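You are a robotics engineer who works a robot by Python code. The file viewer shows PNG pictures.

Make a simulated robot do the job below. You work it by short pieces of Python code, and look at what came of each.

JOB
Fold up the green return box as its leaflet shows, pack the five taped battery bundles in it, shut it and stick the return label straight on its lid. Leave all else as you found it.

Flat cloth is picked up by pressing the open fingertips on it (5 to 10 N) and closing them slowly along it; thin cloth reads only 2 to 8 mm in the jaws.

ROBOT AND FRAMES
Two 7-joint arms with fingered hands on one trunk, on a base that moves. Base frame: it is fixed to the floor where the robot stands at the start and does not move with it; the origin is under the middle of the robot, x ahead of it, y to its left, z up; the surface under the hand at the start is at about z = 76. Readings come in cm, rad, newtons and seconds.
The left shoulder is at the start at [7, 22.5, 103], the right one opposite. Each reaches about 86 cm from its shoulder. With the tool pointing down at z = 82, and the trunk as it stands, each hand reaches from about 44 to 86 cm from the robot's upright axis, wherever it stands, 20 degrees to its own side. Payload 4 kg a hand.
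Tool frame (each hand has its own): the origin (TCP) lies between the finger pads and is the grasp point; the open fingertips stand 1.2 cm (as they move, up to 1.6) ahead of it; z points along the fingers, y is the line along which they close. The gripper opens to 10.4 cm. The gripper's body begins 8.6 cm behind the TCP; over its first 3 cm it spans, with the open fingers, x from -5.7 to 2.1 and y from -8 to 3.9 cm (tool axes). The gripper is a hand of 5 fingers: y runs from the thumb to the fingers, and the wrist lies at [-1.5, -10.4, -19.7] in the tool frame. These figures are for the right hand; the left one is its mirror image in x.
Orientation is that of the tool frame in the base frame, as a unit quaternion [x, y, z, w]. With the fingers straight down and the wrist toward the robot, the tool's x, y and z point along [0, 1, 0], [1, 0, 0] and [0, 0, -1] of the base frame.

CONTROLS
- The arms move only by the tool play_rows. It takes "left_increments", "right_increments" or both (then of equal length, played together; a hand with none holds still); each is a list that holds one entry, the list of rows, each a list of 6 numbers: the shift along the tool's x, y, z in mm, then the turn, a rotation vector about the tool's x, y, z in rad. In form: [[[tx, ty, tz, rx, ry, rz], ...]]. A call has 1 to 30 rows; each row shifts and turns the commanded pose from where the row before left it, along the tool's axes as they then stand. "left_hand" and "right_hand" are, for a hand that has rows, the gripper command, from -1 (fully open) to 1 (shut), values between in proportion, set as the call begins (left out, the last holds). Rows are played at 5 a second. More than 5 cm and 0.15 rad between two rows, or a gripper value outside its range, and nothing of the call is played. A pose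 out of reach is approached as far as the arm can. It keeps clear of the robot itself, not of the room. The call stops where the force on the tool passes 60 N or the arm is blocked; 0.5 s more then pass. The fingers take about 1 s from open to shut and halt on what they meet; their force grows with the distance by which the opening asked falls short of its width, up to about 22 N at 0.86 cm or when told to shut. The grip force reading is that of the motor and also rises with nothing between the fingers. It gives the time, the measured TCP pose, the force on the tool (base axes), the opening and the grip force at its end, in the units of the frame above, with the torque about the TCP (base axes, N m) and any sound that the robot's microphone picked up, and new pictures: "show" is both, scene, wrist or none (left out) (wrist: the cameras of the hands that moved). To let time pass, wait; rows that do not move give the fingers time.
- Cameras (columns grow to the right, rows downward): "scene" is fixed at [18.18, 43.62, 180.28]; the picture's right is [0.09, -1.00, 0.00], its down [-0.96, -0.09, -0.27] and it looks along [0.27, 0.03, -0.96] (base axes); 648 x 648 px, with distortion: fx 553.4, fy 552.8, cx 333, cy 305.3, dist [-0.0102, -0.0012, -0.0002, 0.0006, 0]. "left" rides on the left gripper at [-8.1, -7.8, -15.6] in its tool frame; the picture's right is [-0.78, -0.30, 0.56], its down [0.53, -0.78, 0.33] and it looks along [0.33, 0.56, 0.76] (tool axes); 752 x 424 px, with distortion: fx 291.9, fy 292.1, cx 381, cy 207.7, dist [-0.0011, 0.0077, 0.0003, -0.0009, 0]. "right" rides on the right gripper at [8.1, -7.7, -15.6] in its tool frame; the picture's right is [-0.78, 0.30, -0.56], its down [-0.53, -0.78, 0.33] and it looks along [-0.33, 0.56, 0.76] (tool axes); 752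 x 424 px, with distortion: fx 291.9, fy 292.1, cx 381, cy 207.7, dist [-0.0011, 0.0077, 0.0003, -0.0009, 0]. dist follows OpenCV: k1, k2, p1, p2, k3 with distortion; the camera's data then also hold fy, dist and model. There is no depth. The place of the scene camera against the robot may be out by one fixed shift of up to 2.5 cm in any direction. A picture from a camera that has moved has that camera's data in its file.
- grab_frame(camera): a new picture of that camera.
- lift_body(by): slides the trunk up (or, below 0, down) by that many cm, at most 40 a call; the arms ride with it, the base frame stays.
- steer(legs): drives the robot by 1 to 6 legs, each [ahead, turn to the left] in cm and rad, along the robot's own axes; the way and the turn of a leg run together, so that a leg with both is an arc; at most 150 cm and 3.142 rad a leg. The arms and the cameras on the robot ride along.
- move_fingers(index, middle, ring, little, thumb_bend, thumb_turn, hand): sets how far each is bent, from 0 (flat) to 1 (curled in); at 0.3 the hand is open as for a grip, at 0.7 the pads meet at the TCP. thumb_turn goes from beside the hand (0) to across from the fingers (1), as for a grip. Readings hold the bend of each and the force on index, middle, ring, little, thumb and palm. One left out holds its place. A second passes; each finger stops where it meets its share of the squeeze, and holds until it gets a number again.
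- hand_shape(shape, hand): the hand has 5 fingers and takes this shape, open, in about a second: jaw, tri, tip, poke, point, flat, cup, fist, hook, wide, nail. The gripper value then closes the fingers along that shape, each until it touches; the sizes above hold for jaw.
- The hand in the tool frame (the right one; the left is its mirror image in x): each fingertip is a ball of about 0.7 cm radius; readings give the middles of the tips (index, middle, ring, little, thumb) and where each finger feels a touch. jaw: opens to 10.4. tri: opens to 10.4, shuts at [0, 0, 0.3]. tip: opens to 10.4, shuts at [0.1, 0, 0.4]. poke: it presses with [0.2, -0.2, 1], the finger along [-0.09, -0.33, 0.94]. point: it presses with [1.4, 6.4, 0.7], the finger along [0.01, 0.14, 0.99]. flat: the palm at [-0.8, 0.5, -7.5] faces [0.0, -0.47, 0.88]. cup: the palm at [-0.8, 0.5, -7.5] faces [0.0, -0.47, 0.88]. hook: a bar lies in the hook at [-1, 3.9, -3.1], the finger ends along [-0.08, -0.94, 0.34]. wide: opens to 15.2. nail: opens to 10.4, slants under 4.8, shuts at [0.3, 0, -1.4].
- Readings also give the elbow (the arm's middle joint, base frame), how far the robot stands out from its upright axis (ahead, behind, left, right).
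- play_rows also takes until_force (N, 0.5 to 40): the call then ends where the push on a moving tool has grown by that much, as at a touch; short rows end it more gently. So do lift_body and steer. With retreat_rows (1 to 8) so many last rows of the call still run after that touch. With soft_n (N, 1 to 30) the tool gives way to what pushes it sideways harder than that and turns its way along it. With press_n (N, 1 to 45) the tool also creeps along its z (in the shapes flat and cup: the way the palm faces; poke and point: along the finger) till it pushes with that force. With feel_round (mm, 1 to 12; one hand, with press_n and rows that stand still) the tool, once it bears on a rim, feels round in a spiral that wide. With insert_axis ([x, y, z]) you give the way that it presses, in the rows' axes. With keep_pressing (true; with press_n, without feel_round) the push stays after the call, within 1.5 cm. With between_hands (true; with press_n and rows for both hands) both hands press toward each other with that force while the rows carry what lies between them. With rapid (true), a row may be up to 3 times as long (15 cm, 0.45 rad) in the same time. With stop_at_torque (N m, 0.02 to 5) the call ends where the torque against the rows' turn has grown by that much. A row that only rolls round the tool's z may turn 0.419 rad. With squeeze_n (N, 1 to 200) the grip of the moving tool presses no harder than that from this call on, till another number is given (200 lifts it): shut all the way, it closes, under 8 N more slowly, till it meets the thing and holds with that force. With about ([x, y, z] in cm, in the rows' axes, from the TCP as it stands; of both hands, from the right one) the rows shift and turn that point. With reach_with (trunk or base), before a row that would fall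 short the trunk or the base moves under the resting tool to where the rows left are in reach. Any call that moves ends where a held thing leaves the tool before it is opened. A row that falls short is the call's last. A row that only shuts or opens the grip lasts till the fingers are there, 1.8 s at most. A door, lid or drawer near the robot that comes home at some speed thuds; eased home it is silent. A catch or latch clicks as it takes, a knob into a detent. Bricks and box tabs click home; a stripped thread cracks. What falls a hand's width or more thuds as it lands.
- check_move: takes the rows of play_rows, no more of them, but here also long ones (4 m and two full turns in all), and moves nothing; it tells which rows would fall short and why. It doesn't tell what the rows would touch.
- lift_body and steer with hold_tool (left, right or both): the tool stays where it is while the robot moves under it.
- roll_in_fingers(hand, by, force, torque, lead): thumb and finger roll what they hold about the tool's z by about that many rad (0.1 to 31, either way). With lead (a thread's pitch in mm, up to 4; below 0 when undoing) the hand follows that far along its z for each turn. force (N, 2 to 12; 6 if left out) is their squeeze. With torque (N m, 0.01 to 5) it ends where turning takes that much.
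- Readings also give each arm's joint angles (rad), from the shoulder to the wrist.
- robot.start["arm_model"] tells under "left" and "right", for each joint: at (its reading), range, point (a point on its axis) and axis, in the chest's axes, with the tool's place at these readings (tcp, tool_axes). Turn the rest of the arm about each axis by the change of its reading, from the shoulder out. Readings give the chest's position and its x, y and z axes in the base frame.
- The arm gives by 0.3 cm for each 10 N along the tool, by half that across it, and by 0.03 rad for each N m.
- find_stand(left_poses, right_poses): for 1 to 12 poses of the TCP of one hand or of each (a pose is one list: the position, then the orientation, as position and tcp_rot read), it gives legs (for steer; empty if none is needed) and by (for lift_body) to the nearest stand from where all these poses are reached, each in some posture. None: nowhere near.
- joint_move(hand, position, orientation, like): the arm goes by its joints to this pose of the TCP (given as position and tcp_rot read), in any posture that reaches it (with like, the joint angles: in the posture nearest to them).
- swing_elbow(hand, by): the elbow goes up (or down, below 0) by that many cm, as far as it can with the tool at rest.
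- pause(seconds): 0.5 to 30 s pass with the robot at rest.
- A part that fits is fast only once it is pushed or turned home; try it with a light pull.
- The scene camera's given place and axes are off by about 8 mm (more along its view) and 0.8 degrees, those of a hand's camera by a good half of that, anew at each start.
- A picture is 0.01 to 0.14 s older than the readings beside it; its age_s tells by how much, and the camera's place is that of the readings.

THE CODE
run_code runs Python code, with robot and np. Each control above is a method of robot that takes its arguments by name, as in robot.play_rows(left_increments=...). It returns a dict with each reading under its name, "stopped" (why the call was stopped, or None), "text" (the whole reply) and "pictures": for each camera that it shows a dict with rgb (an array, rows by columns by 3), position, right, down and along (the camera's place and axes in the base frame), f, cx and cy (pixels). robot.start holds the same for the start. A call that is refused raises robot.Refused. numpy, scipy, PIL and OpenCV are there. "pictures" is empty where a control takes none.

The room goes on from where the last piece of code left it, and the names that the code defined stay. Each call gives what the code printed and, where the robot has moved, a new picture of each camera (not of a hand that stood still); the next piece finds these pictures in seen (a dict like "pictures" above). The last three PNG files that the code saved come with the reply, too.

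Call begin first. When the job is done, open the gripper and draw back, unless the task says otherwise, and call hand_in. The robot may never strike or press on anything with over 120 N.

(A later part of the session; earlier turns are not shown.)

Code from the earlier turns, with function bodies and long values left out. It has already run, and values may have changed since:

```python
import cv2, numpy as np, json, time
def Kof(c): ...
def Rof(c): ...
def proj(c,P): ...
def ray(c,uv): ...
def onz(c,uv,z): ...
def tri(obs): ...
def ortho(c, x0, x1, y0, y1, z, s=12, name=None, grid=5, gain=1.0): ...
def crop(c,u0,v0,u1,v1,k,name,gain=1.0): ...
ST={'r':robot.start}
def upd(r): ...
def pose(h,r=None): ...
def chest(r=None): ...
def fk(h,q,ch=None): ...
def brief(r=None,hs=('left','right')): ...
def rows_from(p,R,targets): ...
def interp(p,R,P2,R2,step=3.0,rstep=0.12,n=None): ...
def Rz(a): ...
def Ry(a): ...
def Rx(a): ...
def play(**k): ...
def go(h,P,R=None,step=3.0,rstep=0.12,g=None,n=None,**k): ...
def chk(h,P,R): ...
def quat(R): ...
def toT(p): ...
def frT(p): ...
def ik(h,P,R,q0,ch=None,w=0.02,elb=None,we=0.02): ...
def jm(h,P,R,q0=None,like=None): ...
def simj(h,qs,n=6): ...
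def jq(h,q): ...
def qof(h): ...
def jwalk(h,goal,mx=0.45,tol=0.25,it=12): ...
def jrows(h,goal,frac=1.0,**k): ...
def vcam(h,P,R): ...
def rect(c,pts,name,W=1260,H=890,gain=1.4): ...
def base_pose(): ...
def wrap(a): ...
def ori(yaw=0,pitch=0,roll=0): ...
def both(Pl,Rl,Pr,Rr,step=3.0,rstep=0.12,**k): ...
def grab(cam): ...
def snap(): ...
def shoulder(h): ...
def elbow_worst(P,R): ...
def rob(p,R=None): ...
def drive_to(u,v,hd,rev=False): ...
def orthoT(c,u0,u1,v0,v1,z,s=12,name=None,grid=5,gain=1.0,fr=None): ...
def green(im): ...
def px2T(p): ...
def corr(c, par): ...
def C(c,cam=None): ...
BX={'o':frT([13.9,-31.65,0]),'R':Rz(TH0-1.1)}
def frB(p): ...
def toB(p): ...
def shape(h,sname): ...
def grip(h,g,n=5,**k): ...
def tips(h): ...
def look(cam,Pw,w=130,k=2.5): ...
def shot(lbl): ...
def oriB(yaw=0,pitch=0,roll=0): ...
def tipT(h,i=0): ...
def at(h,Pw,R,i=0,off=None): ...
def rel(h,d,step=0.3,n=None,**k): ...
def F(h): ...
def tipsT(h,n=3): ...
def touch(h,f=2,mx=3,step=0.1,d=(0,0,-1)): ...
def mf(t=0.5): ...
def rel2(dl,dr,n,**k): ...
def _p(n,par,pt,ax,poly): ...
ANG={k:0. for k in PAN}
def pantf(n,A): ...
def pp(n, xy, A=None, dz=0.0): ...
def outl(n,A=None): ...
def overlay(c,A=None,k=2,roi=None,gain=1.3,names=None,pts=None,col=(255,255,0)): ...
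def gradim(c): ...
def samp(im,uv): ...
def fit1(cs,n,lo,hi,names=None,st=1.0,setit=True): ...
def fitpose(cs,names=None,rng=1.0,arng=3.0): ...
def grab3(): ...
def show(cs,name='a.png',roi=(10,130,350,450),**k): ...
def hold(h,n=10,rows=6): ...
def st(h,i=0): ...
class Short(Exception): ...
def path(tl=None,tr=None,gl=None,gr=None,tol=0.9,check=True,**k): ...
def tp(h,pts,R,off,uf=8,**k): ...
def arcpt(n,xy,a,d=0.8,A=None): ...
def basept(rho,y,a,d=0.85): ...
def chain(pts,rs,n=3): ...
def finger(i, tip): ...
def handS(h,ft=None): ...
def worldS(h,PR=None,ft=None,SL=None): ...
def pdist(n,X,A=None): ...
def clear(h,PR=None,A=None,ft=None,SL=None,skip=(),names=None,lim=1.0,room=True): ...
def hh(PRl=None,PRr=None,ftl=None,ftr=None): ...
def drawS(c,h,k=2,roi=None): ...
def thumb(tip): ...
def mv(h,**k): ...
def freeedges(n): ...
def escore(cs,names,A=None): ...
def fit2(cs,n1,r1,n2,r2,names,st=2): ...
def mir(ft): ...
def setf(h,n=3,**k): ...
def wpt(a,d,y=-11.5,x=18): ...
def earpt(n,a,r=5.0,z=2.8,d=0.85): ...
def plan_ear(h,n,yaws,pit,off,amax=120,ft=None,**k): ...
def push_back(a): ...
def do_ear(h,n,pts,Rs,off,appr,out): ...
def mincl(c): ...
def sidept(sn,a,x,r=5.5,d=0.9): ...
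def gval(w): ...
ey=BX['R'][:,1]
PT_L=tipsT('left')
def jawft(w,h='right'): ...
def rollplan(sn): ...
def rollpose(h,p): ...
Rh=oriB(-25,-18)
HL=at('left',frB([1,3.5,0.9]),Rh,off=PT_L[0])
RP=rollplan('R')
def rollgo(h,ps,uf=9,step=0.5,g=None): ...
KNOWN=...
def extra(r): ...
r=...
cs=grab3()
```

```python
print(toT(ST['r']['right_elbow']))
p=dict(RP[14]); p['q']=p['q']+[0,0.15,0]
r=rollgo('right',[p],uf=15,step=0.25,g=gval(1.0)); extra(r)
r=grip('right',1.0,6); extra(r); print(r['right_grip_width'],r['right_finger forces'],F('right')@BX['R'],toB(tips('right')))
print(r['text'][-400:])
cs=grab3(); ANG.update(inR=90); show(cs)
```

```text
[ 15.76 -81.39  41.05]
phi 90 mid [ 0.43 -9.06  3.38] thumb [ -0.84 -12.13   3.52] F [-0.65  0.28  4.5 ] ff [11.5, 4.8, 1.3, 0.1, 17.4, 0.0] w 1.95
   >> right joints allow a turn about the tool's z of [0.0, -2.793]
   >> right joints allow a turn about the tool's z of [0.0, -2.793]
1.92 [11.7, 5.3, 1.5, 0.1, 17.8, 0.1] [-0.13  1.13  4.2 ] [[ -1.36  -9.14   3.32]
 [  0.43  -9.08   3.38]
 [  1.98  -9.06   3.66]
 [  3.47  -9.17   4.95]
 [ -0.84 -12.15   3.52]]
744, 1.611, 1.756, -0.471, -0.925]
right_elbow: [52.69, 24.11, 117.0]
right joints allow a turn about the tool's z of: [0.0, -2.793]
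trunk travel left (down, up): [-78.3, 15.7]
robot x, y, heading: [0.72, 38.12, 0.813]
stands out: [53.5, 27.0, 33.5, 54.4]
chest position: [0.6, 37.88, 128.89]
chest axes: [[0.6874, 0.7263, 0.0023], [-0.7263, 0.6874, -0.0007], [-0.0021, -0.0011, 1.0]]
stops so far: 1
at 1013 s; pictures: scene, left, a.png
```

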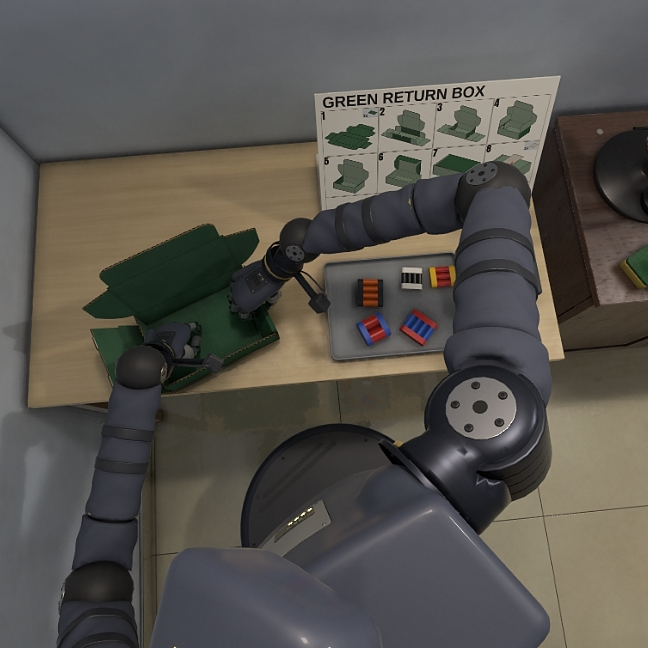

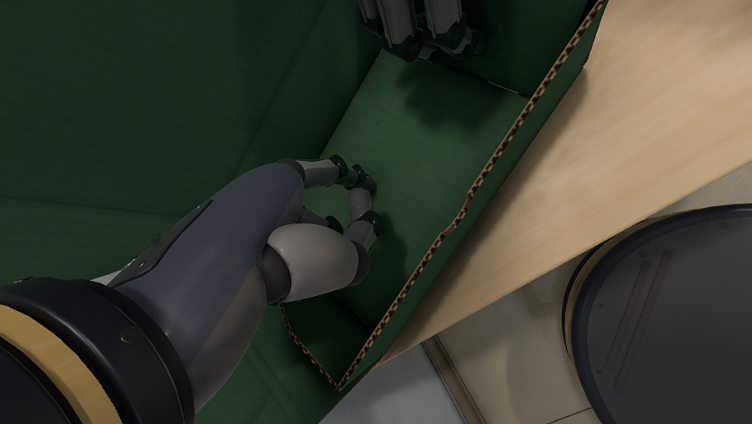

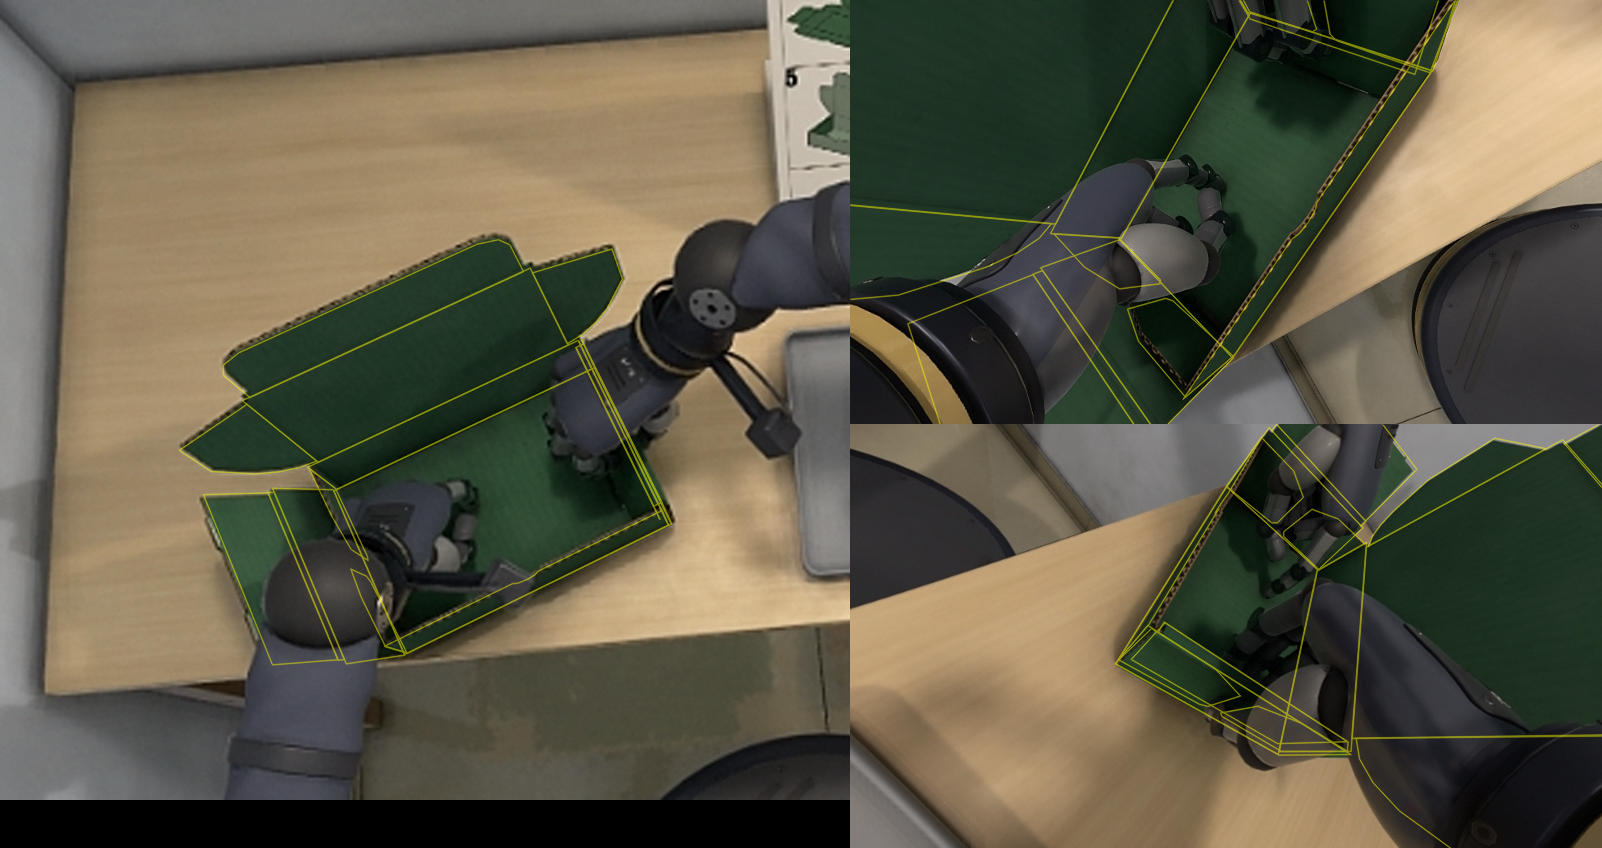

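```python
def rep(h):
    r=ST['r']; t=toB(tips(h)); print('w',r[h+'_grip_width'],'ff',r[h+'_finger forces'],'F',F(h)@BX['R'],'mid',t[1],'th',t[4],r['stopped'] or '')
    for k_ in r:
        if k_ not in KNOWN and 'joints allow' not in k_: print('   >>',k_,r[k_])
grip('right',gval(2.5),5); rep('right')
rel('right',ey*0.45+[0,0,-2.0],step=0.3,until_force=10); rep('right')
rel('right',-ey*0.4+[0,0,0.05],n=5,right_hand=1.0); rep('right')
rel('right',-ey*0.3+[0,0,0.2],n=4); rep('right')
cs=grab3(); crop(cs[1],380,0,640,160,4,'b.png',2.2)
```

```text
w 2.59 ff [1.2, 0.5, 0.1, 0.0, 0.2, 0.1] F [0.08 0.89 0.3 ] mid [ 0.28 -8.71  3.44] th [ -0.87 -12.38   3.53] 
w 2.64 ff [5.5, 1.5, 0.8, 0.1, 6.7, 0.1] F [-0.27 -0.07 10.1 ] mid [ 0.36 -8.33  1.67] th [ -0.85 -12.09   1.79] 
w 2.25 ff [11.5, 4.5, 2.4, 0.0, 16.6, 0.1] F [2.21 0.17 6.9 ] mid [ 0.28 -8.88  1.54] th [ -0.94 -12.04   1.62] 
w 2.03 ff [11.4, 4.4, 2.2, 0.1, 14.1, 0.0] F [1.14 3.4  1.6 ] mid [ 0.47 -9.21  1.54] th [ -0.91 -12.1    1.71]
at 1021 s; pictures: scene, right, b.png
```

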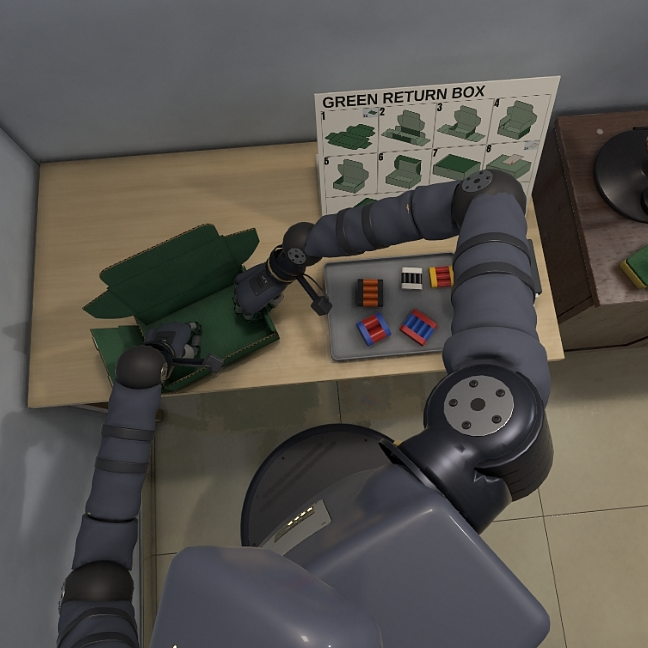

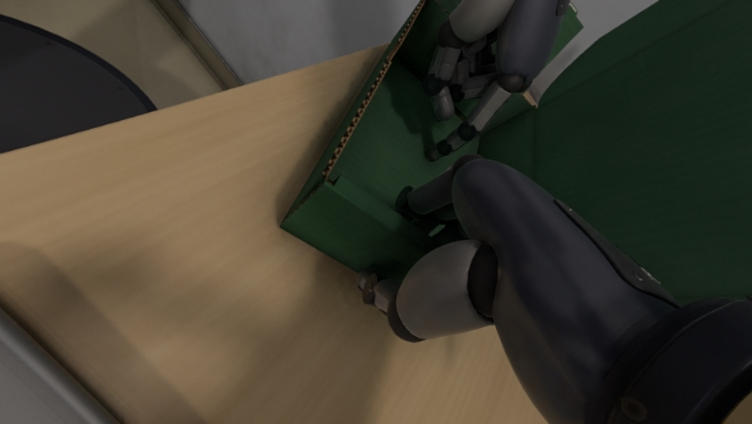

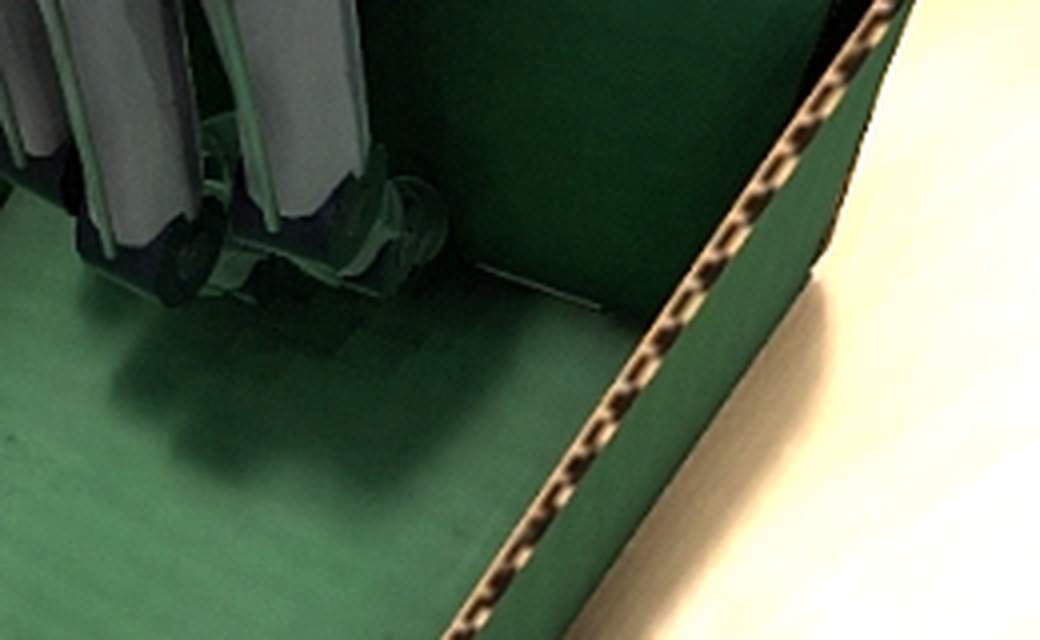

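```python
for i in range(4):
    rel('right',-ey*0.15+[0,0,0.12],n=4); rep('right')
    if any('click' in str(v) for v in ST['r'].values()): break
cs=grab3(); crop(cs[1],380,0,640,160,4,'b.png',2.2)
```

```text
w 0.97 ff [9.8, 4.2, 1.5, 1.9, 17.4, 0.1] F [ 2.16 -0.5   0.5 ] mid [  0.46 -10.18   1.37] th [ -0.89 -12.04   1.56] 
w 0.9 ff [10.0, 4.5, 1.6, 1.9, 16.2, 0.1] F [ 2.88  2.22 -0.8 ] mid [  0.33 -10.3    1.46] th [ -1.02 -12.17   1.65] 
w 0.87 ff [11.1, 5.8, 2.2, 0.6, 16.1, 0.0] F [1.74 3.62 0.1 ] mid [  0.01 -10.2    1.38] th [ -1.19 -12.03   1.64] 
w 0.86 ff [11.2, 5.7, 1.8, 0.3, 15.9, 0.0] F [ 1.42  4.05 -3.8 ] mid [  0.06 -10.47   1.55] th [ -1.14 -12.29   1.81]
at 1026 s; pictures: scene, right, left, b.png
```

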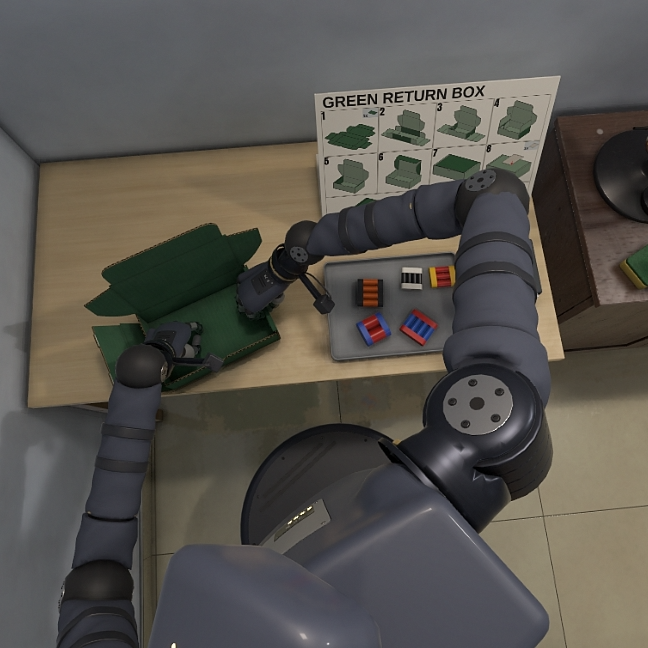

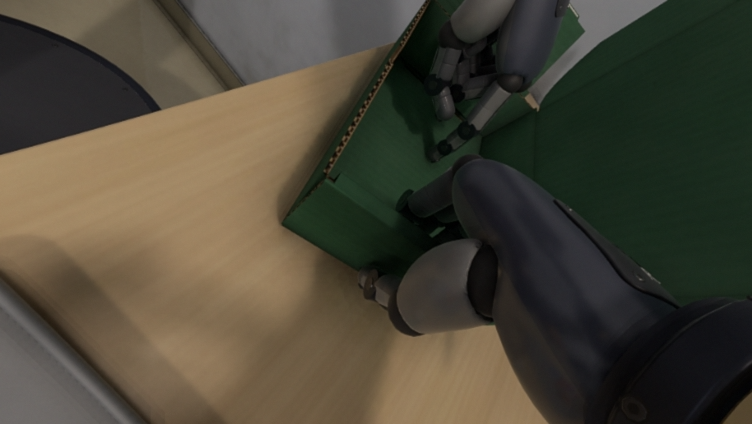

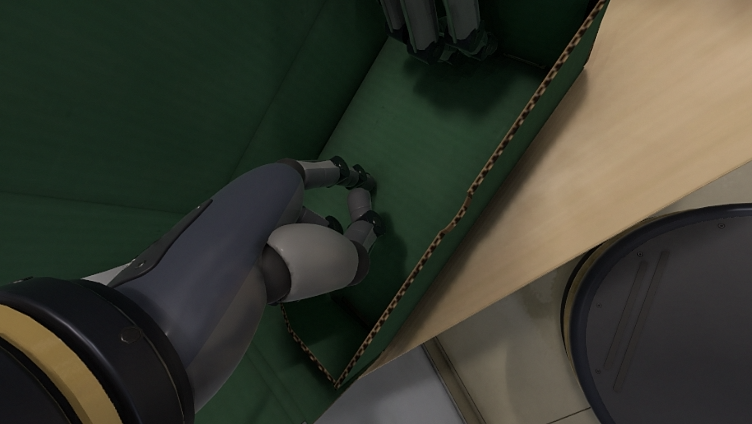

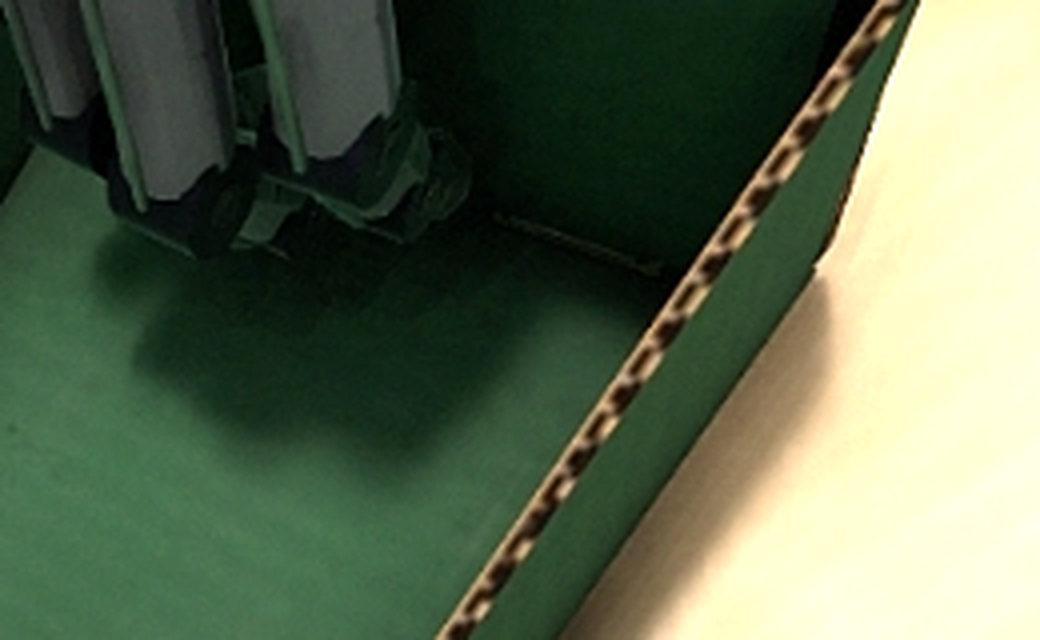

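```python
LOG=[]
_upd=upd
def upd(r):
    if r is not None and 'text' in r:
        t=r['text'].lower()
        if any(w in t for w in ('sound','click','thud','heard','crack','micro')):
            print('SOUND:',[l for l in r['text'].split('\n') if any(w in l.lower() for w in ('sound','click','thud','heard','crack','micro'))])
    return _upd(r)
rel('right',ey*0.2+[0,0,-0.2],n=3); rep('right')
grip('right',gval(1.6),5); rep('right')
grip('right',gval(4),5); rep('right')
rel('right',[0,0,10],step=1.5)
go('right',frB([-4,-13,15]),oriB(60,0))
cs=grab3(); fitpose(cs,rng=.5,arng=1.5); show(cs)
```

```text
w 0.8 ff [10.5, 5.5, 1.6, 0.5, 17.1, 0.1] F [-2.1   1.17  0.7 ] mid [  0.23 -10.51   1.57] th [ -1.   -12.41   1.55] 
SOUND: ['heard: click, click']
w 1.53 ff [0.0, 0.0, 0.1, 0.0, 0.1, 0.0] F [-0.28 -0.65  0.  ] mid [ 0.28 -9.82  1.67] th [ -0.91 -12.89   1.78] 
   >> heard click, click
w 3.84 ff [0.0, 0.1, 0.1, 0.0, 0.1, 0.0] F [ 0.12  0.39 -0.9 ] mid [ 0.17 -8.69  1.61] th [ -0.97 -14.15   1.69] 
pose shift [ 0.16 -0.37 -0.72] score 0.160 T [ 11.42 -36.91   0.  ] yaw 19.8
at 1035 s; pictures: scene, right, a.png
```

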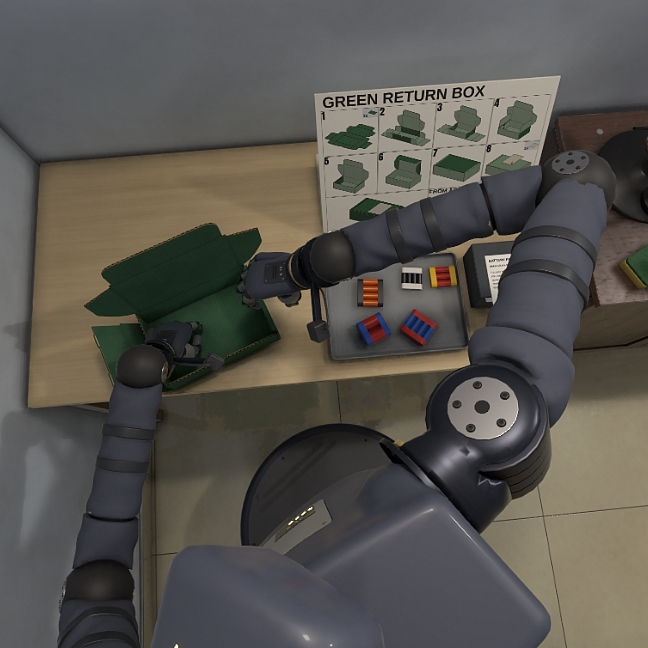

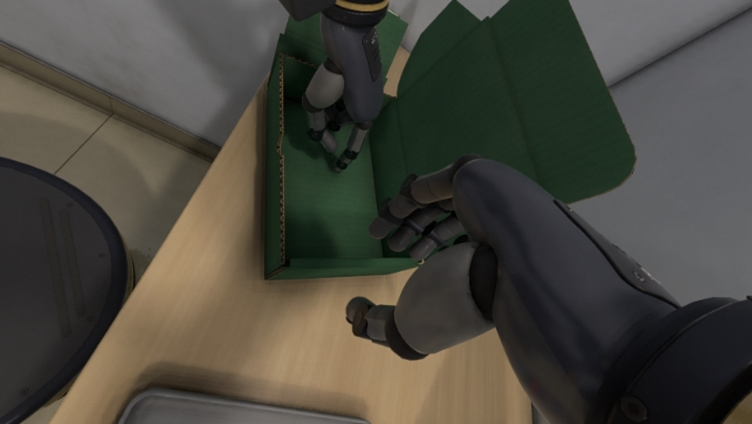

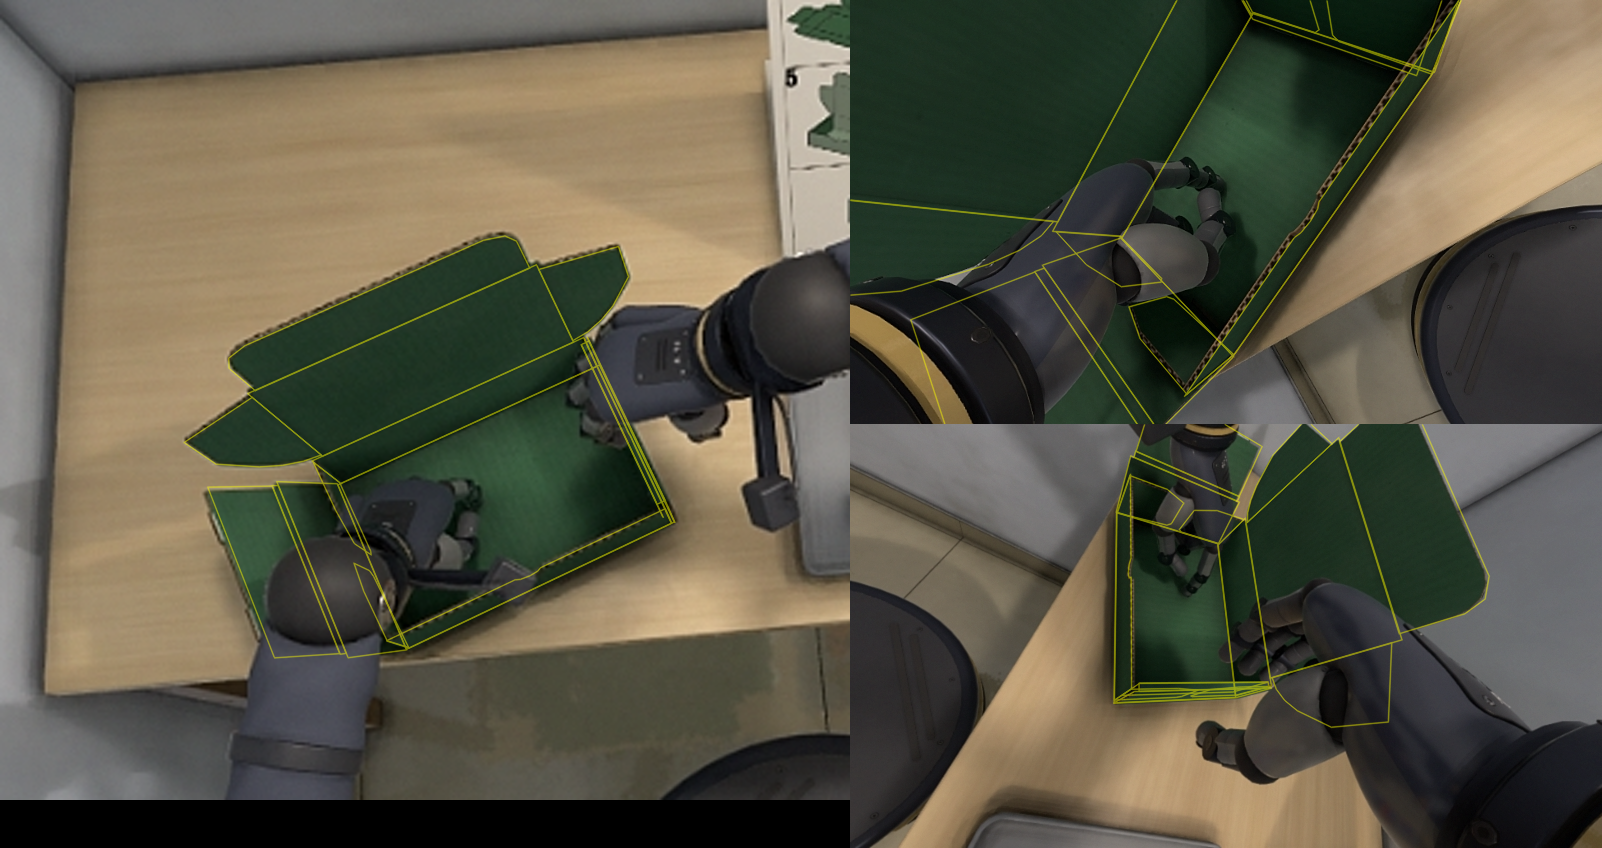

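```python
ex=BX['R'][:,0]; ey=BX['R'][:,1]
rel('left',[0,0,2],step=0.4); rel('left',[0,0,12],step=2)
go('left',frB([-10,12,19]),oriB(-35,0))
shape('right','point'); shape('left','jaw'); grip('left',gval(5.6),8); PT_R=tipsT('right')
def rollpose(h,p):
    ft=jawft(p['w'],h); return at(h,frB(p['q']),oriB(p.get('yaw',90 if h=='right' else -90),p['pit']),off=ft[1]),ft
RP=rollplan('L')
for p,yw,pit in zip(RP,(-45,-50,-55,-62,-70,-78,-85,-90),(12,14,16,18,20,22,22,24)): p['yaw']=yw; p['pit']=pit
for p in RP[:4]: p['q']=p['q']+[0.8,0.9,0]
Rh=oriB(25,-18); HR=at('right',frB([1,-2,0.9]),Rh,off=PT_R[0])
print(clear('right',HR,lim=2),'short' in chk('right',*HR))
cs=grab3(); fit1(cs,'sideL',45,90,['sideL','inL']); fit1(cs,'beL',70,105); fit1(cs,'feL',70,105); fit1(cs,'front',80,100,['front']); fit2(cs,'back',(78,98),'lid',(-4,6),['back','lid','tuck','wingL','wingR'],st=1)
for p in [dict(RP[0],q=RP[0]['q']+[0,2,7]),dict(RP[0],q=RP[0]['q']+[0,2,0])]+RP:
    PR,ft=rollpose('left',p); tot=p['phi']+90
    A=dict(ANG,sideL=p['side'],spL=min(tot,90),inL=max(tot-90,0),feL=90,beL=90)
    print(p['side'],p['phi'],clear('left',PR,A,ft=ft,skip=('indextip','middletip','ringtip','thumbtip'),lim=0.8),hh(PR,HR,ft,None),np.round(elbow_worst(*PR),1),'short' in chk('left',*PR))
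show(cs)
```

```text
{'base': (-0.1, 'indextip'), 'front': (1.8, 'thumb'), 'feR': (1.8, 'little'), 'beR': (1.9, 'little'), 'sideR': (1.6, 'little'), 'spR': (0.9, 'little'), 'inR': (0.9, 'little'), 'table': (0.2, 'indextip')} False
fit sideL 59.0 score 0.148 next [ 0.14 90.  ]
fit beL 89.0 score 0.271 next [ 0.23 97.  ]
fit feL 85.0 score 0.265 next [ 0.25 92.  ]
fit front 85.0 score 0.337 next [ 0.12 92.  ]
fit2 back 90.0 lid -3.0 0.184
60 -90 {} (18.1, 'index', 'cam') [-3. -9.] False
60 -90 {'inL': (0.2, 'index')} (19.0, 'index', 'cam') [-3.9 -9. ] False
60 -90 {'inL': (-0.9, 'middle')} (17.2, 'index', 'cam') [ -4.2 -10.9] False
70 -90 {'inL': (-0.9, 'index')} (15.8, 'index', 'cam') [ -4.3 -10.9] False
80 -90 {'inL': (-0.6, 'index')} (14.4, 'index', 'cam') [ -4.5 -11. ] False
90 -90 {'inL': (-0.1, 'index')} (13.0, 'index', 'cam') [ -5.1 -10.7] False
90 -70 {'inL': (-0.4, 'index')} (10.4, 'index', 'cam') [ -5.8 -11.6] False
90 -50 {'inL': (0.2, 'index')} (9.2, 'middle', 'palm') [ -7.2 -11.2] False
90 -30 {'inL': (0.6, 'middle')} (7.6, 'middle', 'palm') [ -9.  -11.4] False
90 -15 {'inL': (0.8, 'middle')} (6.8, 'middle', 'index') [-11.  -11.1] False
90 0 {} (6.1, 'middle', 'index') [-11.8 -11.6] False
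90 15 {} (5.7, 'middle', 'index') [-11.5 -13.4] False
90 30 {} (5.3, 'middle', 'index') [-11.6 -15.6] False
90 45 {} (5.3, 'middle', 'index') [-11.9 -16.9] False
90 60 {} (5.7, 'middle', 'index') [-12.1 -17.5] False
90 75 {'inL': (0.6, 'littletip')} (6.5, 'middle', 'index') [-12. -17.] False
90 90 {'beL': (0.6, 'littletip'), 'inL': (0.2, 'littletip')} (7.3, 'middle', 'index') [-11.8 -16.6] False
at 1046 s; pictures: scene, right, left, a.png
```

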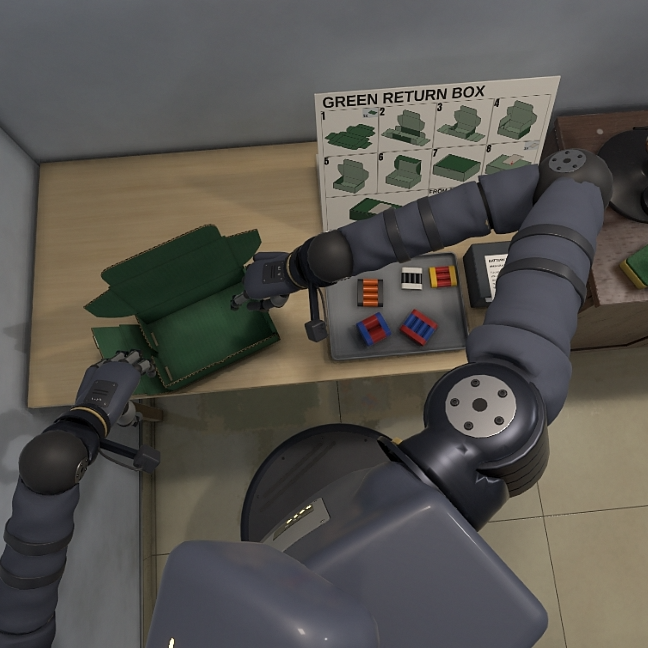

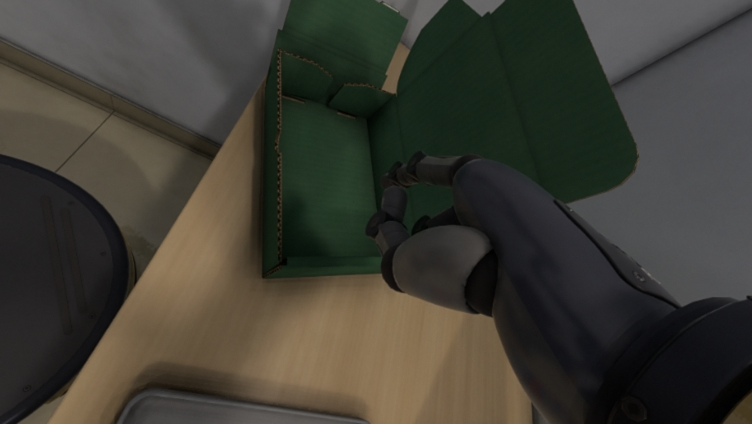

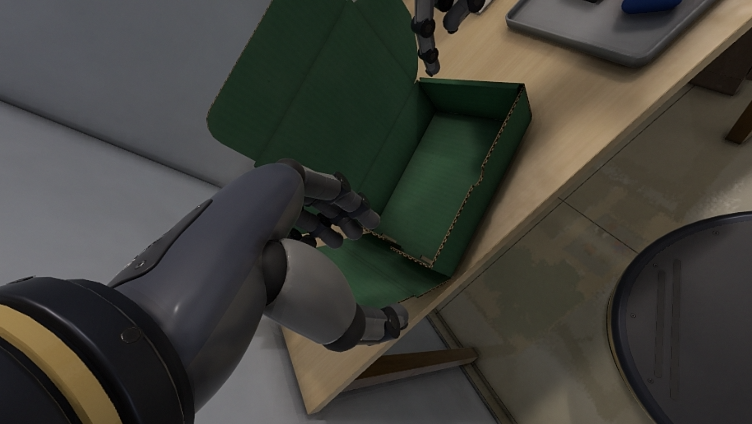

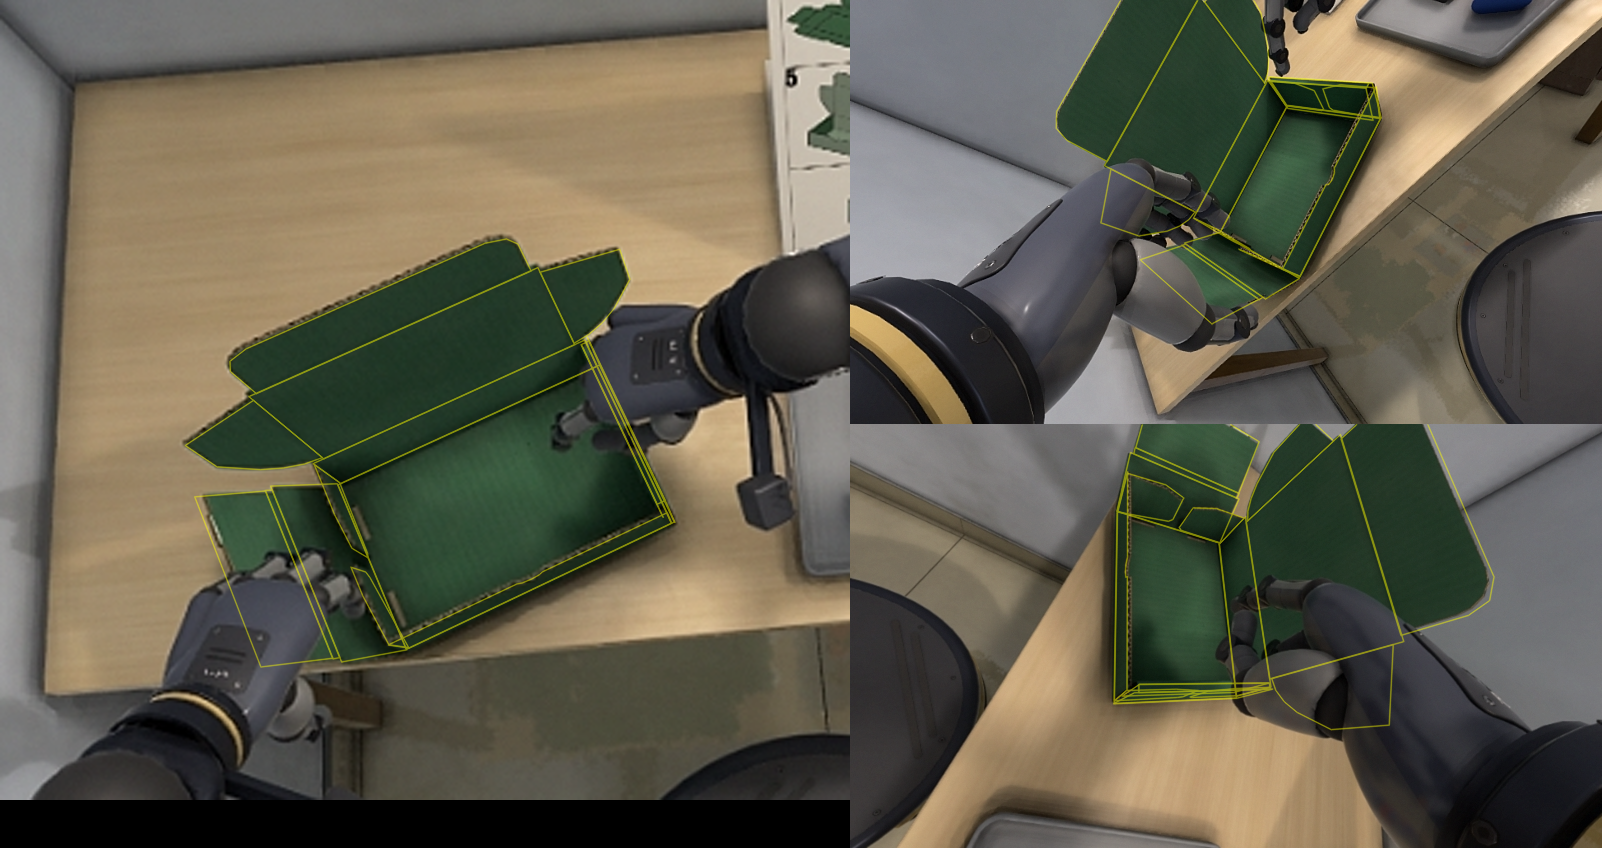

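```python
ANG['sideL']=63
tp('right',[(1,-1.5,11)],Rh,PT_R[0],step=2,uf=None); tp('right',[(1,-1.5,1.8)],Rh,PT_R[0],step=1.5,uf=4); print(touch('right',3)); hold('right',18)
r=upd(robot.swing_elbow(hand='left',by=-6)); print(toT(r['left_elbow']))
rollgo('left',[dict(RP[0],q=RP[0]['q']+[0,1,9])],uf=None,step=2); print(toT(ST['r']['left_elbow']))
rollgo('left',[dict(RP[0],q=RP[0]['q']+[0,1.5,0])],uf=4,step=1.5); print(toT(ST['r']['left_elbow']))
rollgo('left',RP[:4]); rollgo('left',RP[4:6]); rollgo('left',RP[6:9]); print(toT(ST['r']['left_elbow']))
cs=grab3(); ANG.update(sideL=90,spL=90,inL=0,feL=90,beL=90); fitpose(cs,rng=.4,arng=1.5); show(cs)
```

```text
True
hold right None [-0.3 -4.9 18.1] [17.8, 0.1, 0.0, 0.0, 0.1, 0.0]
[-37.98 -24.18  21.96]
phi -90 mid [ 1.28 20.01 18.6 ] thumb [-4.31 24.21 17.17] F [-0.26 -0.43  0.3 ] ff [0.0, 0.1, 0.1, 0.1, 0.0, 0.0] w 5.59
[-37.51 -19.21  24.4 ]
phi -90 mid [ 0.92 20.25  9.18] thumb [-4.69 24.43  7.75] F [0.24 0.21 0.3 ] ff [0.1, 0.1, 0.0, 0.0, 0.1, 0.0] w 5.59
[-38.88 -21.55  23.02]
phi -90 mid [ 0.81 13.17 11.6 ] thumb [-3.34 18.68  9.48] F [ 0.07  0.31 -0.4 ] ff [0.6, 0.1, 0.0, 0.0, 0.0, 0.1] w 5.57
phi -50 mid [ 0.19  8.77 11.45] thumb [-2.3  15.03  8.86] F [-0.07  0.86  1.2 ] ff [1.8, 0.1, 0.0, 0.0, 0.0, 0.1] w 5.58
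phi 0 mid [0.4  5.55 7.64] thumb [-0.82 12.2   4.7 ] F [0.59 1.39 2.4 ] ff [0.0, 1.2, 0.0, 0.0, 1.2, 0.0] w 5.65
[-25.48 -21.61  26.74]
pose shift [-0.18 -0.    0.25] score 0.147 T [ 11.25 -36.97   0.  ] yaw 20.1
at 1077 s; pictures: scene, right, left, a.png
```

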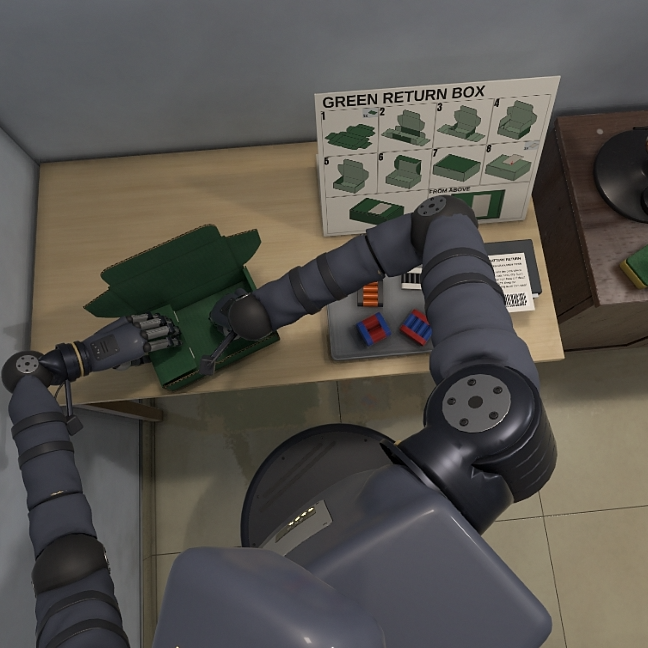

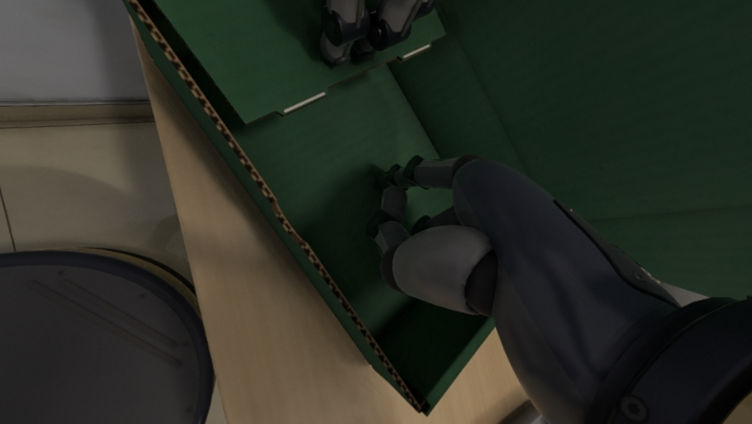

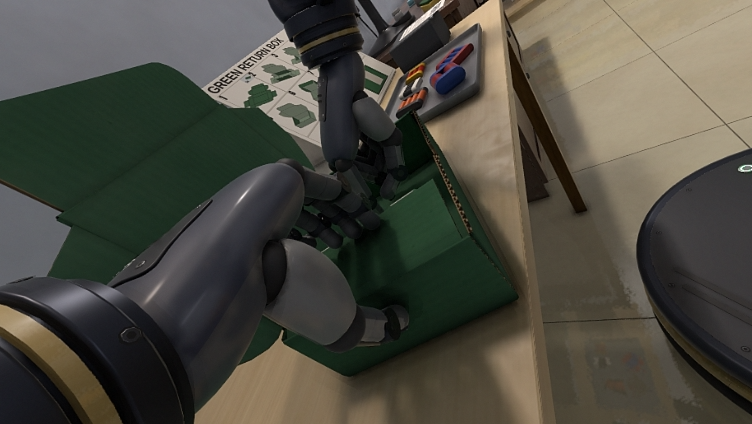

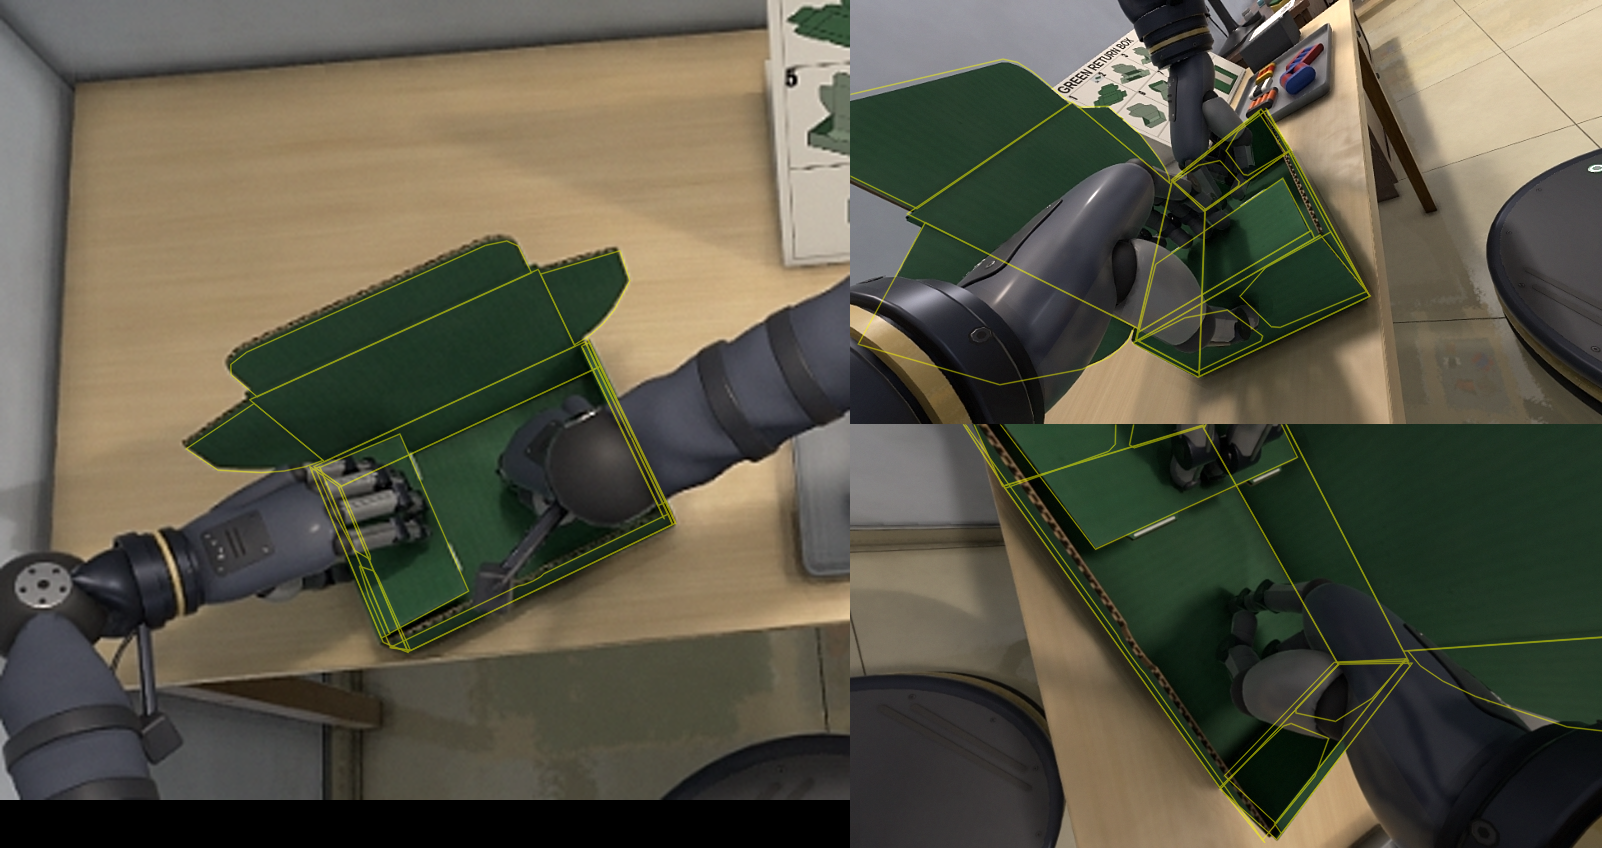

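```python
def rp(sn,phi,rho,pit,w):
    sg=1 if sn=='L' else -1; t=np.radians(phi)
    return dict(q=np.array([0.2,sg*(11.3-(0.65+rho*np.cos(t)+0.85*np.sin(t))),6.75-rho*np.sin(t)+0.85*np.cos(t)]),pit=pit,w=w,side=90,phi=phi)
for p in [rp('L',15,4.7,16,5.6),rp('L',30,4.7,8,5.0),rp('L',45,4.8,3,4.3),rp('L',58,5.1,0,3.6),rp('L',70,5.35,0,2.8)]:
    r=rollgo('left',[p],uf=12,step=0.3,g=gval(p['w']))
rel('left',ey*0.45+[0,0,-0.3],n=5,left_hand=1.0); rep('left')
for i in range(4):
    if ST['r']['left_grip_width']<1.15: break
    rel('left',ey*0.22+[0,0,0.15],n=4); rep('left')
```

```text
phi 15 mid [0.16 5.65 6.43] thumb [-0.98 12.66  4.46] F [ 0.24 -0.96  1.5 ] ff [0.1, 1.5, 0.1, 0.0, 0.0, 0.1] w 5.69
phi 30 mid [0.1  6.47 5.1 ] thumb [-0.96 12.33  4.37] F [ 1.2  -0.72  1.5 ] ff [0.5, 1.3, 0.0, 0.0, 0.6, 0.0] w 4.46
phi 45 mid [0.17 6.76 4.2 ] thumb [-0.84 12.38  4.08] F [-0.26  1.9   3.7 ] ff [0.3, 0.7, 1.2, 0.0, 1.6, 0.1] w 4.04
phi 58 mid [0.25 7.29 2.74] thumb [-0.83 12.31  2.82] F [-0.31  0.65  4.1 ] ff [0.3, 0.3, 1.7, 0.1, 1.9, 0.0] w 3.35
phi 70 mid [0.24 8.43 2.32] thumb [-0.82 12.19  2.44] F [-0.86  4.6   7.9 ] ff [2.6, 0.7, 0.2, 0.0, 7.2, 0.1] w 2.71
w 2.24 ff [10.9, 6.0, 2.7, 0.1, 19.9, 0.0] F [0.91 0.74 8.5 ] mid [0.33 8.66 2.12] th [-0.74 12.23  2.17] 
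w 2.17 ff [9.7, 5.6, 2.7, 0.1, 16.4, 0.1] F [ 2.61 -2.26  3.5 ] mid [0.02 8.85 2.11] th [-0.97 12.15  2.22] 
w 2.0 ff [9.7, 5.4, 2.0, 0.0, 15.3, 0.0] F [ 1.44 -1.68  1.5 ] mid [0.15 9.26 2.09] th [-0.97 12.12  2.19] 
w 1.75 ff [9.7, 5.3, 1.4, 0.1, 13.5, 0.0] F [ 1.96 -3.74  0.  ] mid [0.12 9.76 2.25] th [-0.91 12.38  2.27] 
w 1.05 ff [8.5, 6.0, 0.7, 0.6, 14.6, 0.0] F [ 1.7  -1.25  0.2 ] mid [-0.   10.31  2.18] th [-0.99 12.27  2.44]
at 1091 s; pictures: scene, left
```

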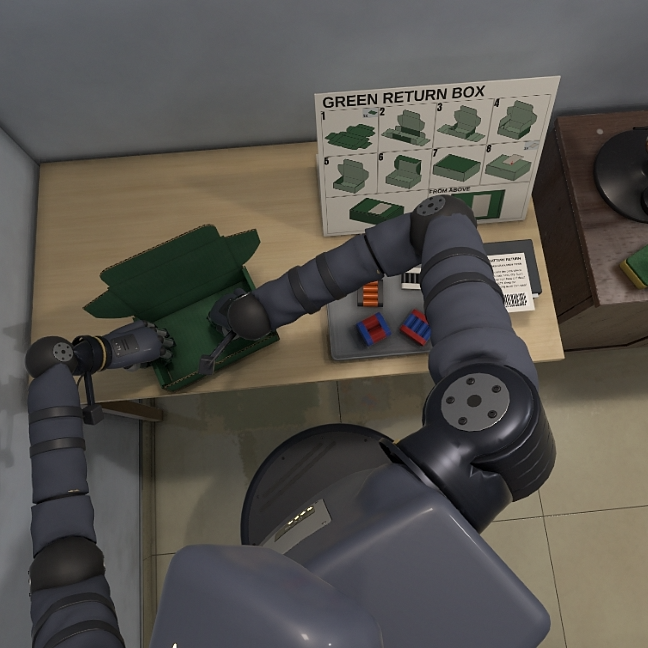

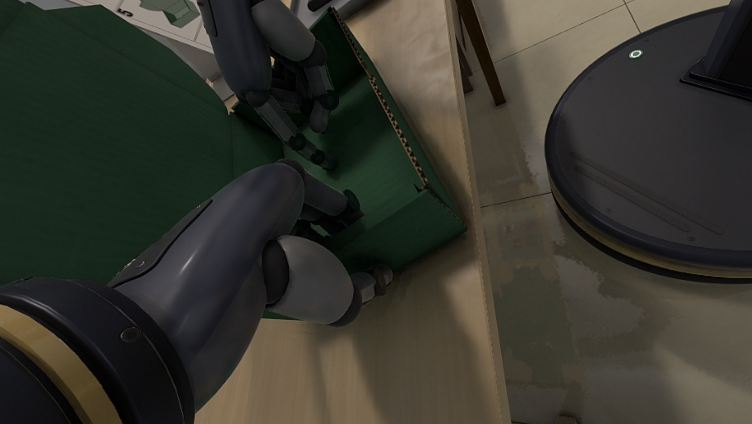

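```python
rel('left',ey*0.12+[0,0,0.05],n=4); rep('left')
rel('left',-ey*0.12+[0,0,-0.1],n=4); rep('left')
grip('left',gval(1.7),5); rep('left')
grip('left',gval(4),5); rep('left')
```

```text
w 0.9 ff [8.1, 6.0, 1.5, 1.3, 15.4, 0.0] F [ 1.05 -1.56 -2.6 ] mid [ 0.31 10.41  2.25] th [-0.89 12.3   2.38] 
w 0.61 ff [8.3, 6.4, 1.3, 0.6, 16.5, 0.1] F [ 0.62 -0.14 -2.6 ] mid [ 0.12 10.48  2.11] th [-1.02 12.48  2.28] 
SOUND: ['heard: click, click']
w 1.64 ff [0.0, 0.1, 0.1, 0.1, 0.0, 0.0] F [-1.05  0.39  0.4 ] mid [0.03 9.91 2.22] th [-1.1  13.13  2.29] 
   >> heard click, click
w 3.91 ff [0.0, 0.1, 0.1, 0.1, 0.0, 0.0] F [0.65 0.31 0.3 ] mid [0.05 8.83 2.22] th [-0.92 14.34  2.24]
at 1098 s; pictures: scene, right, left
```

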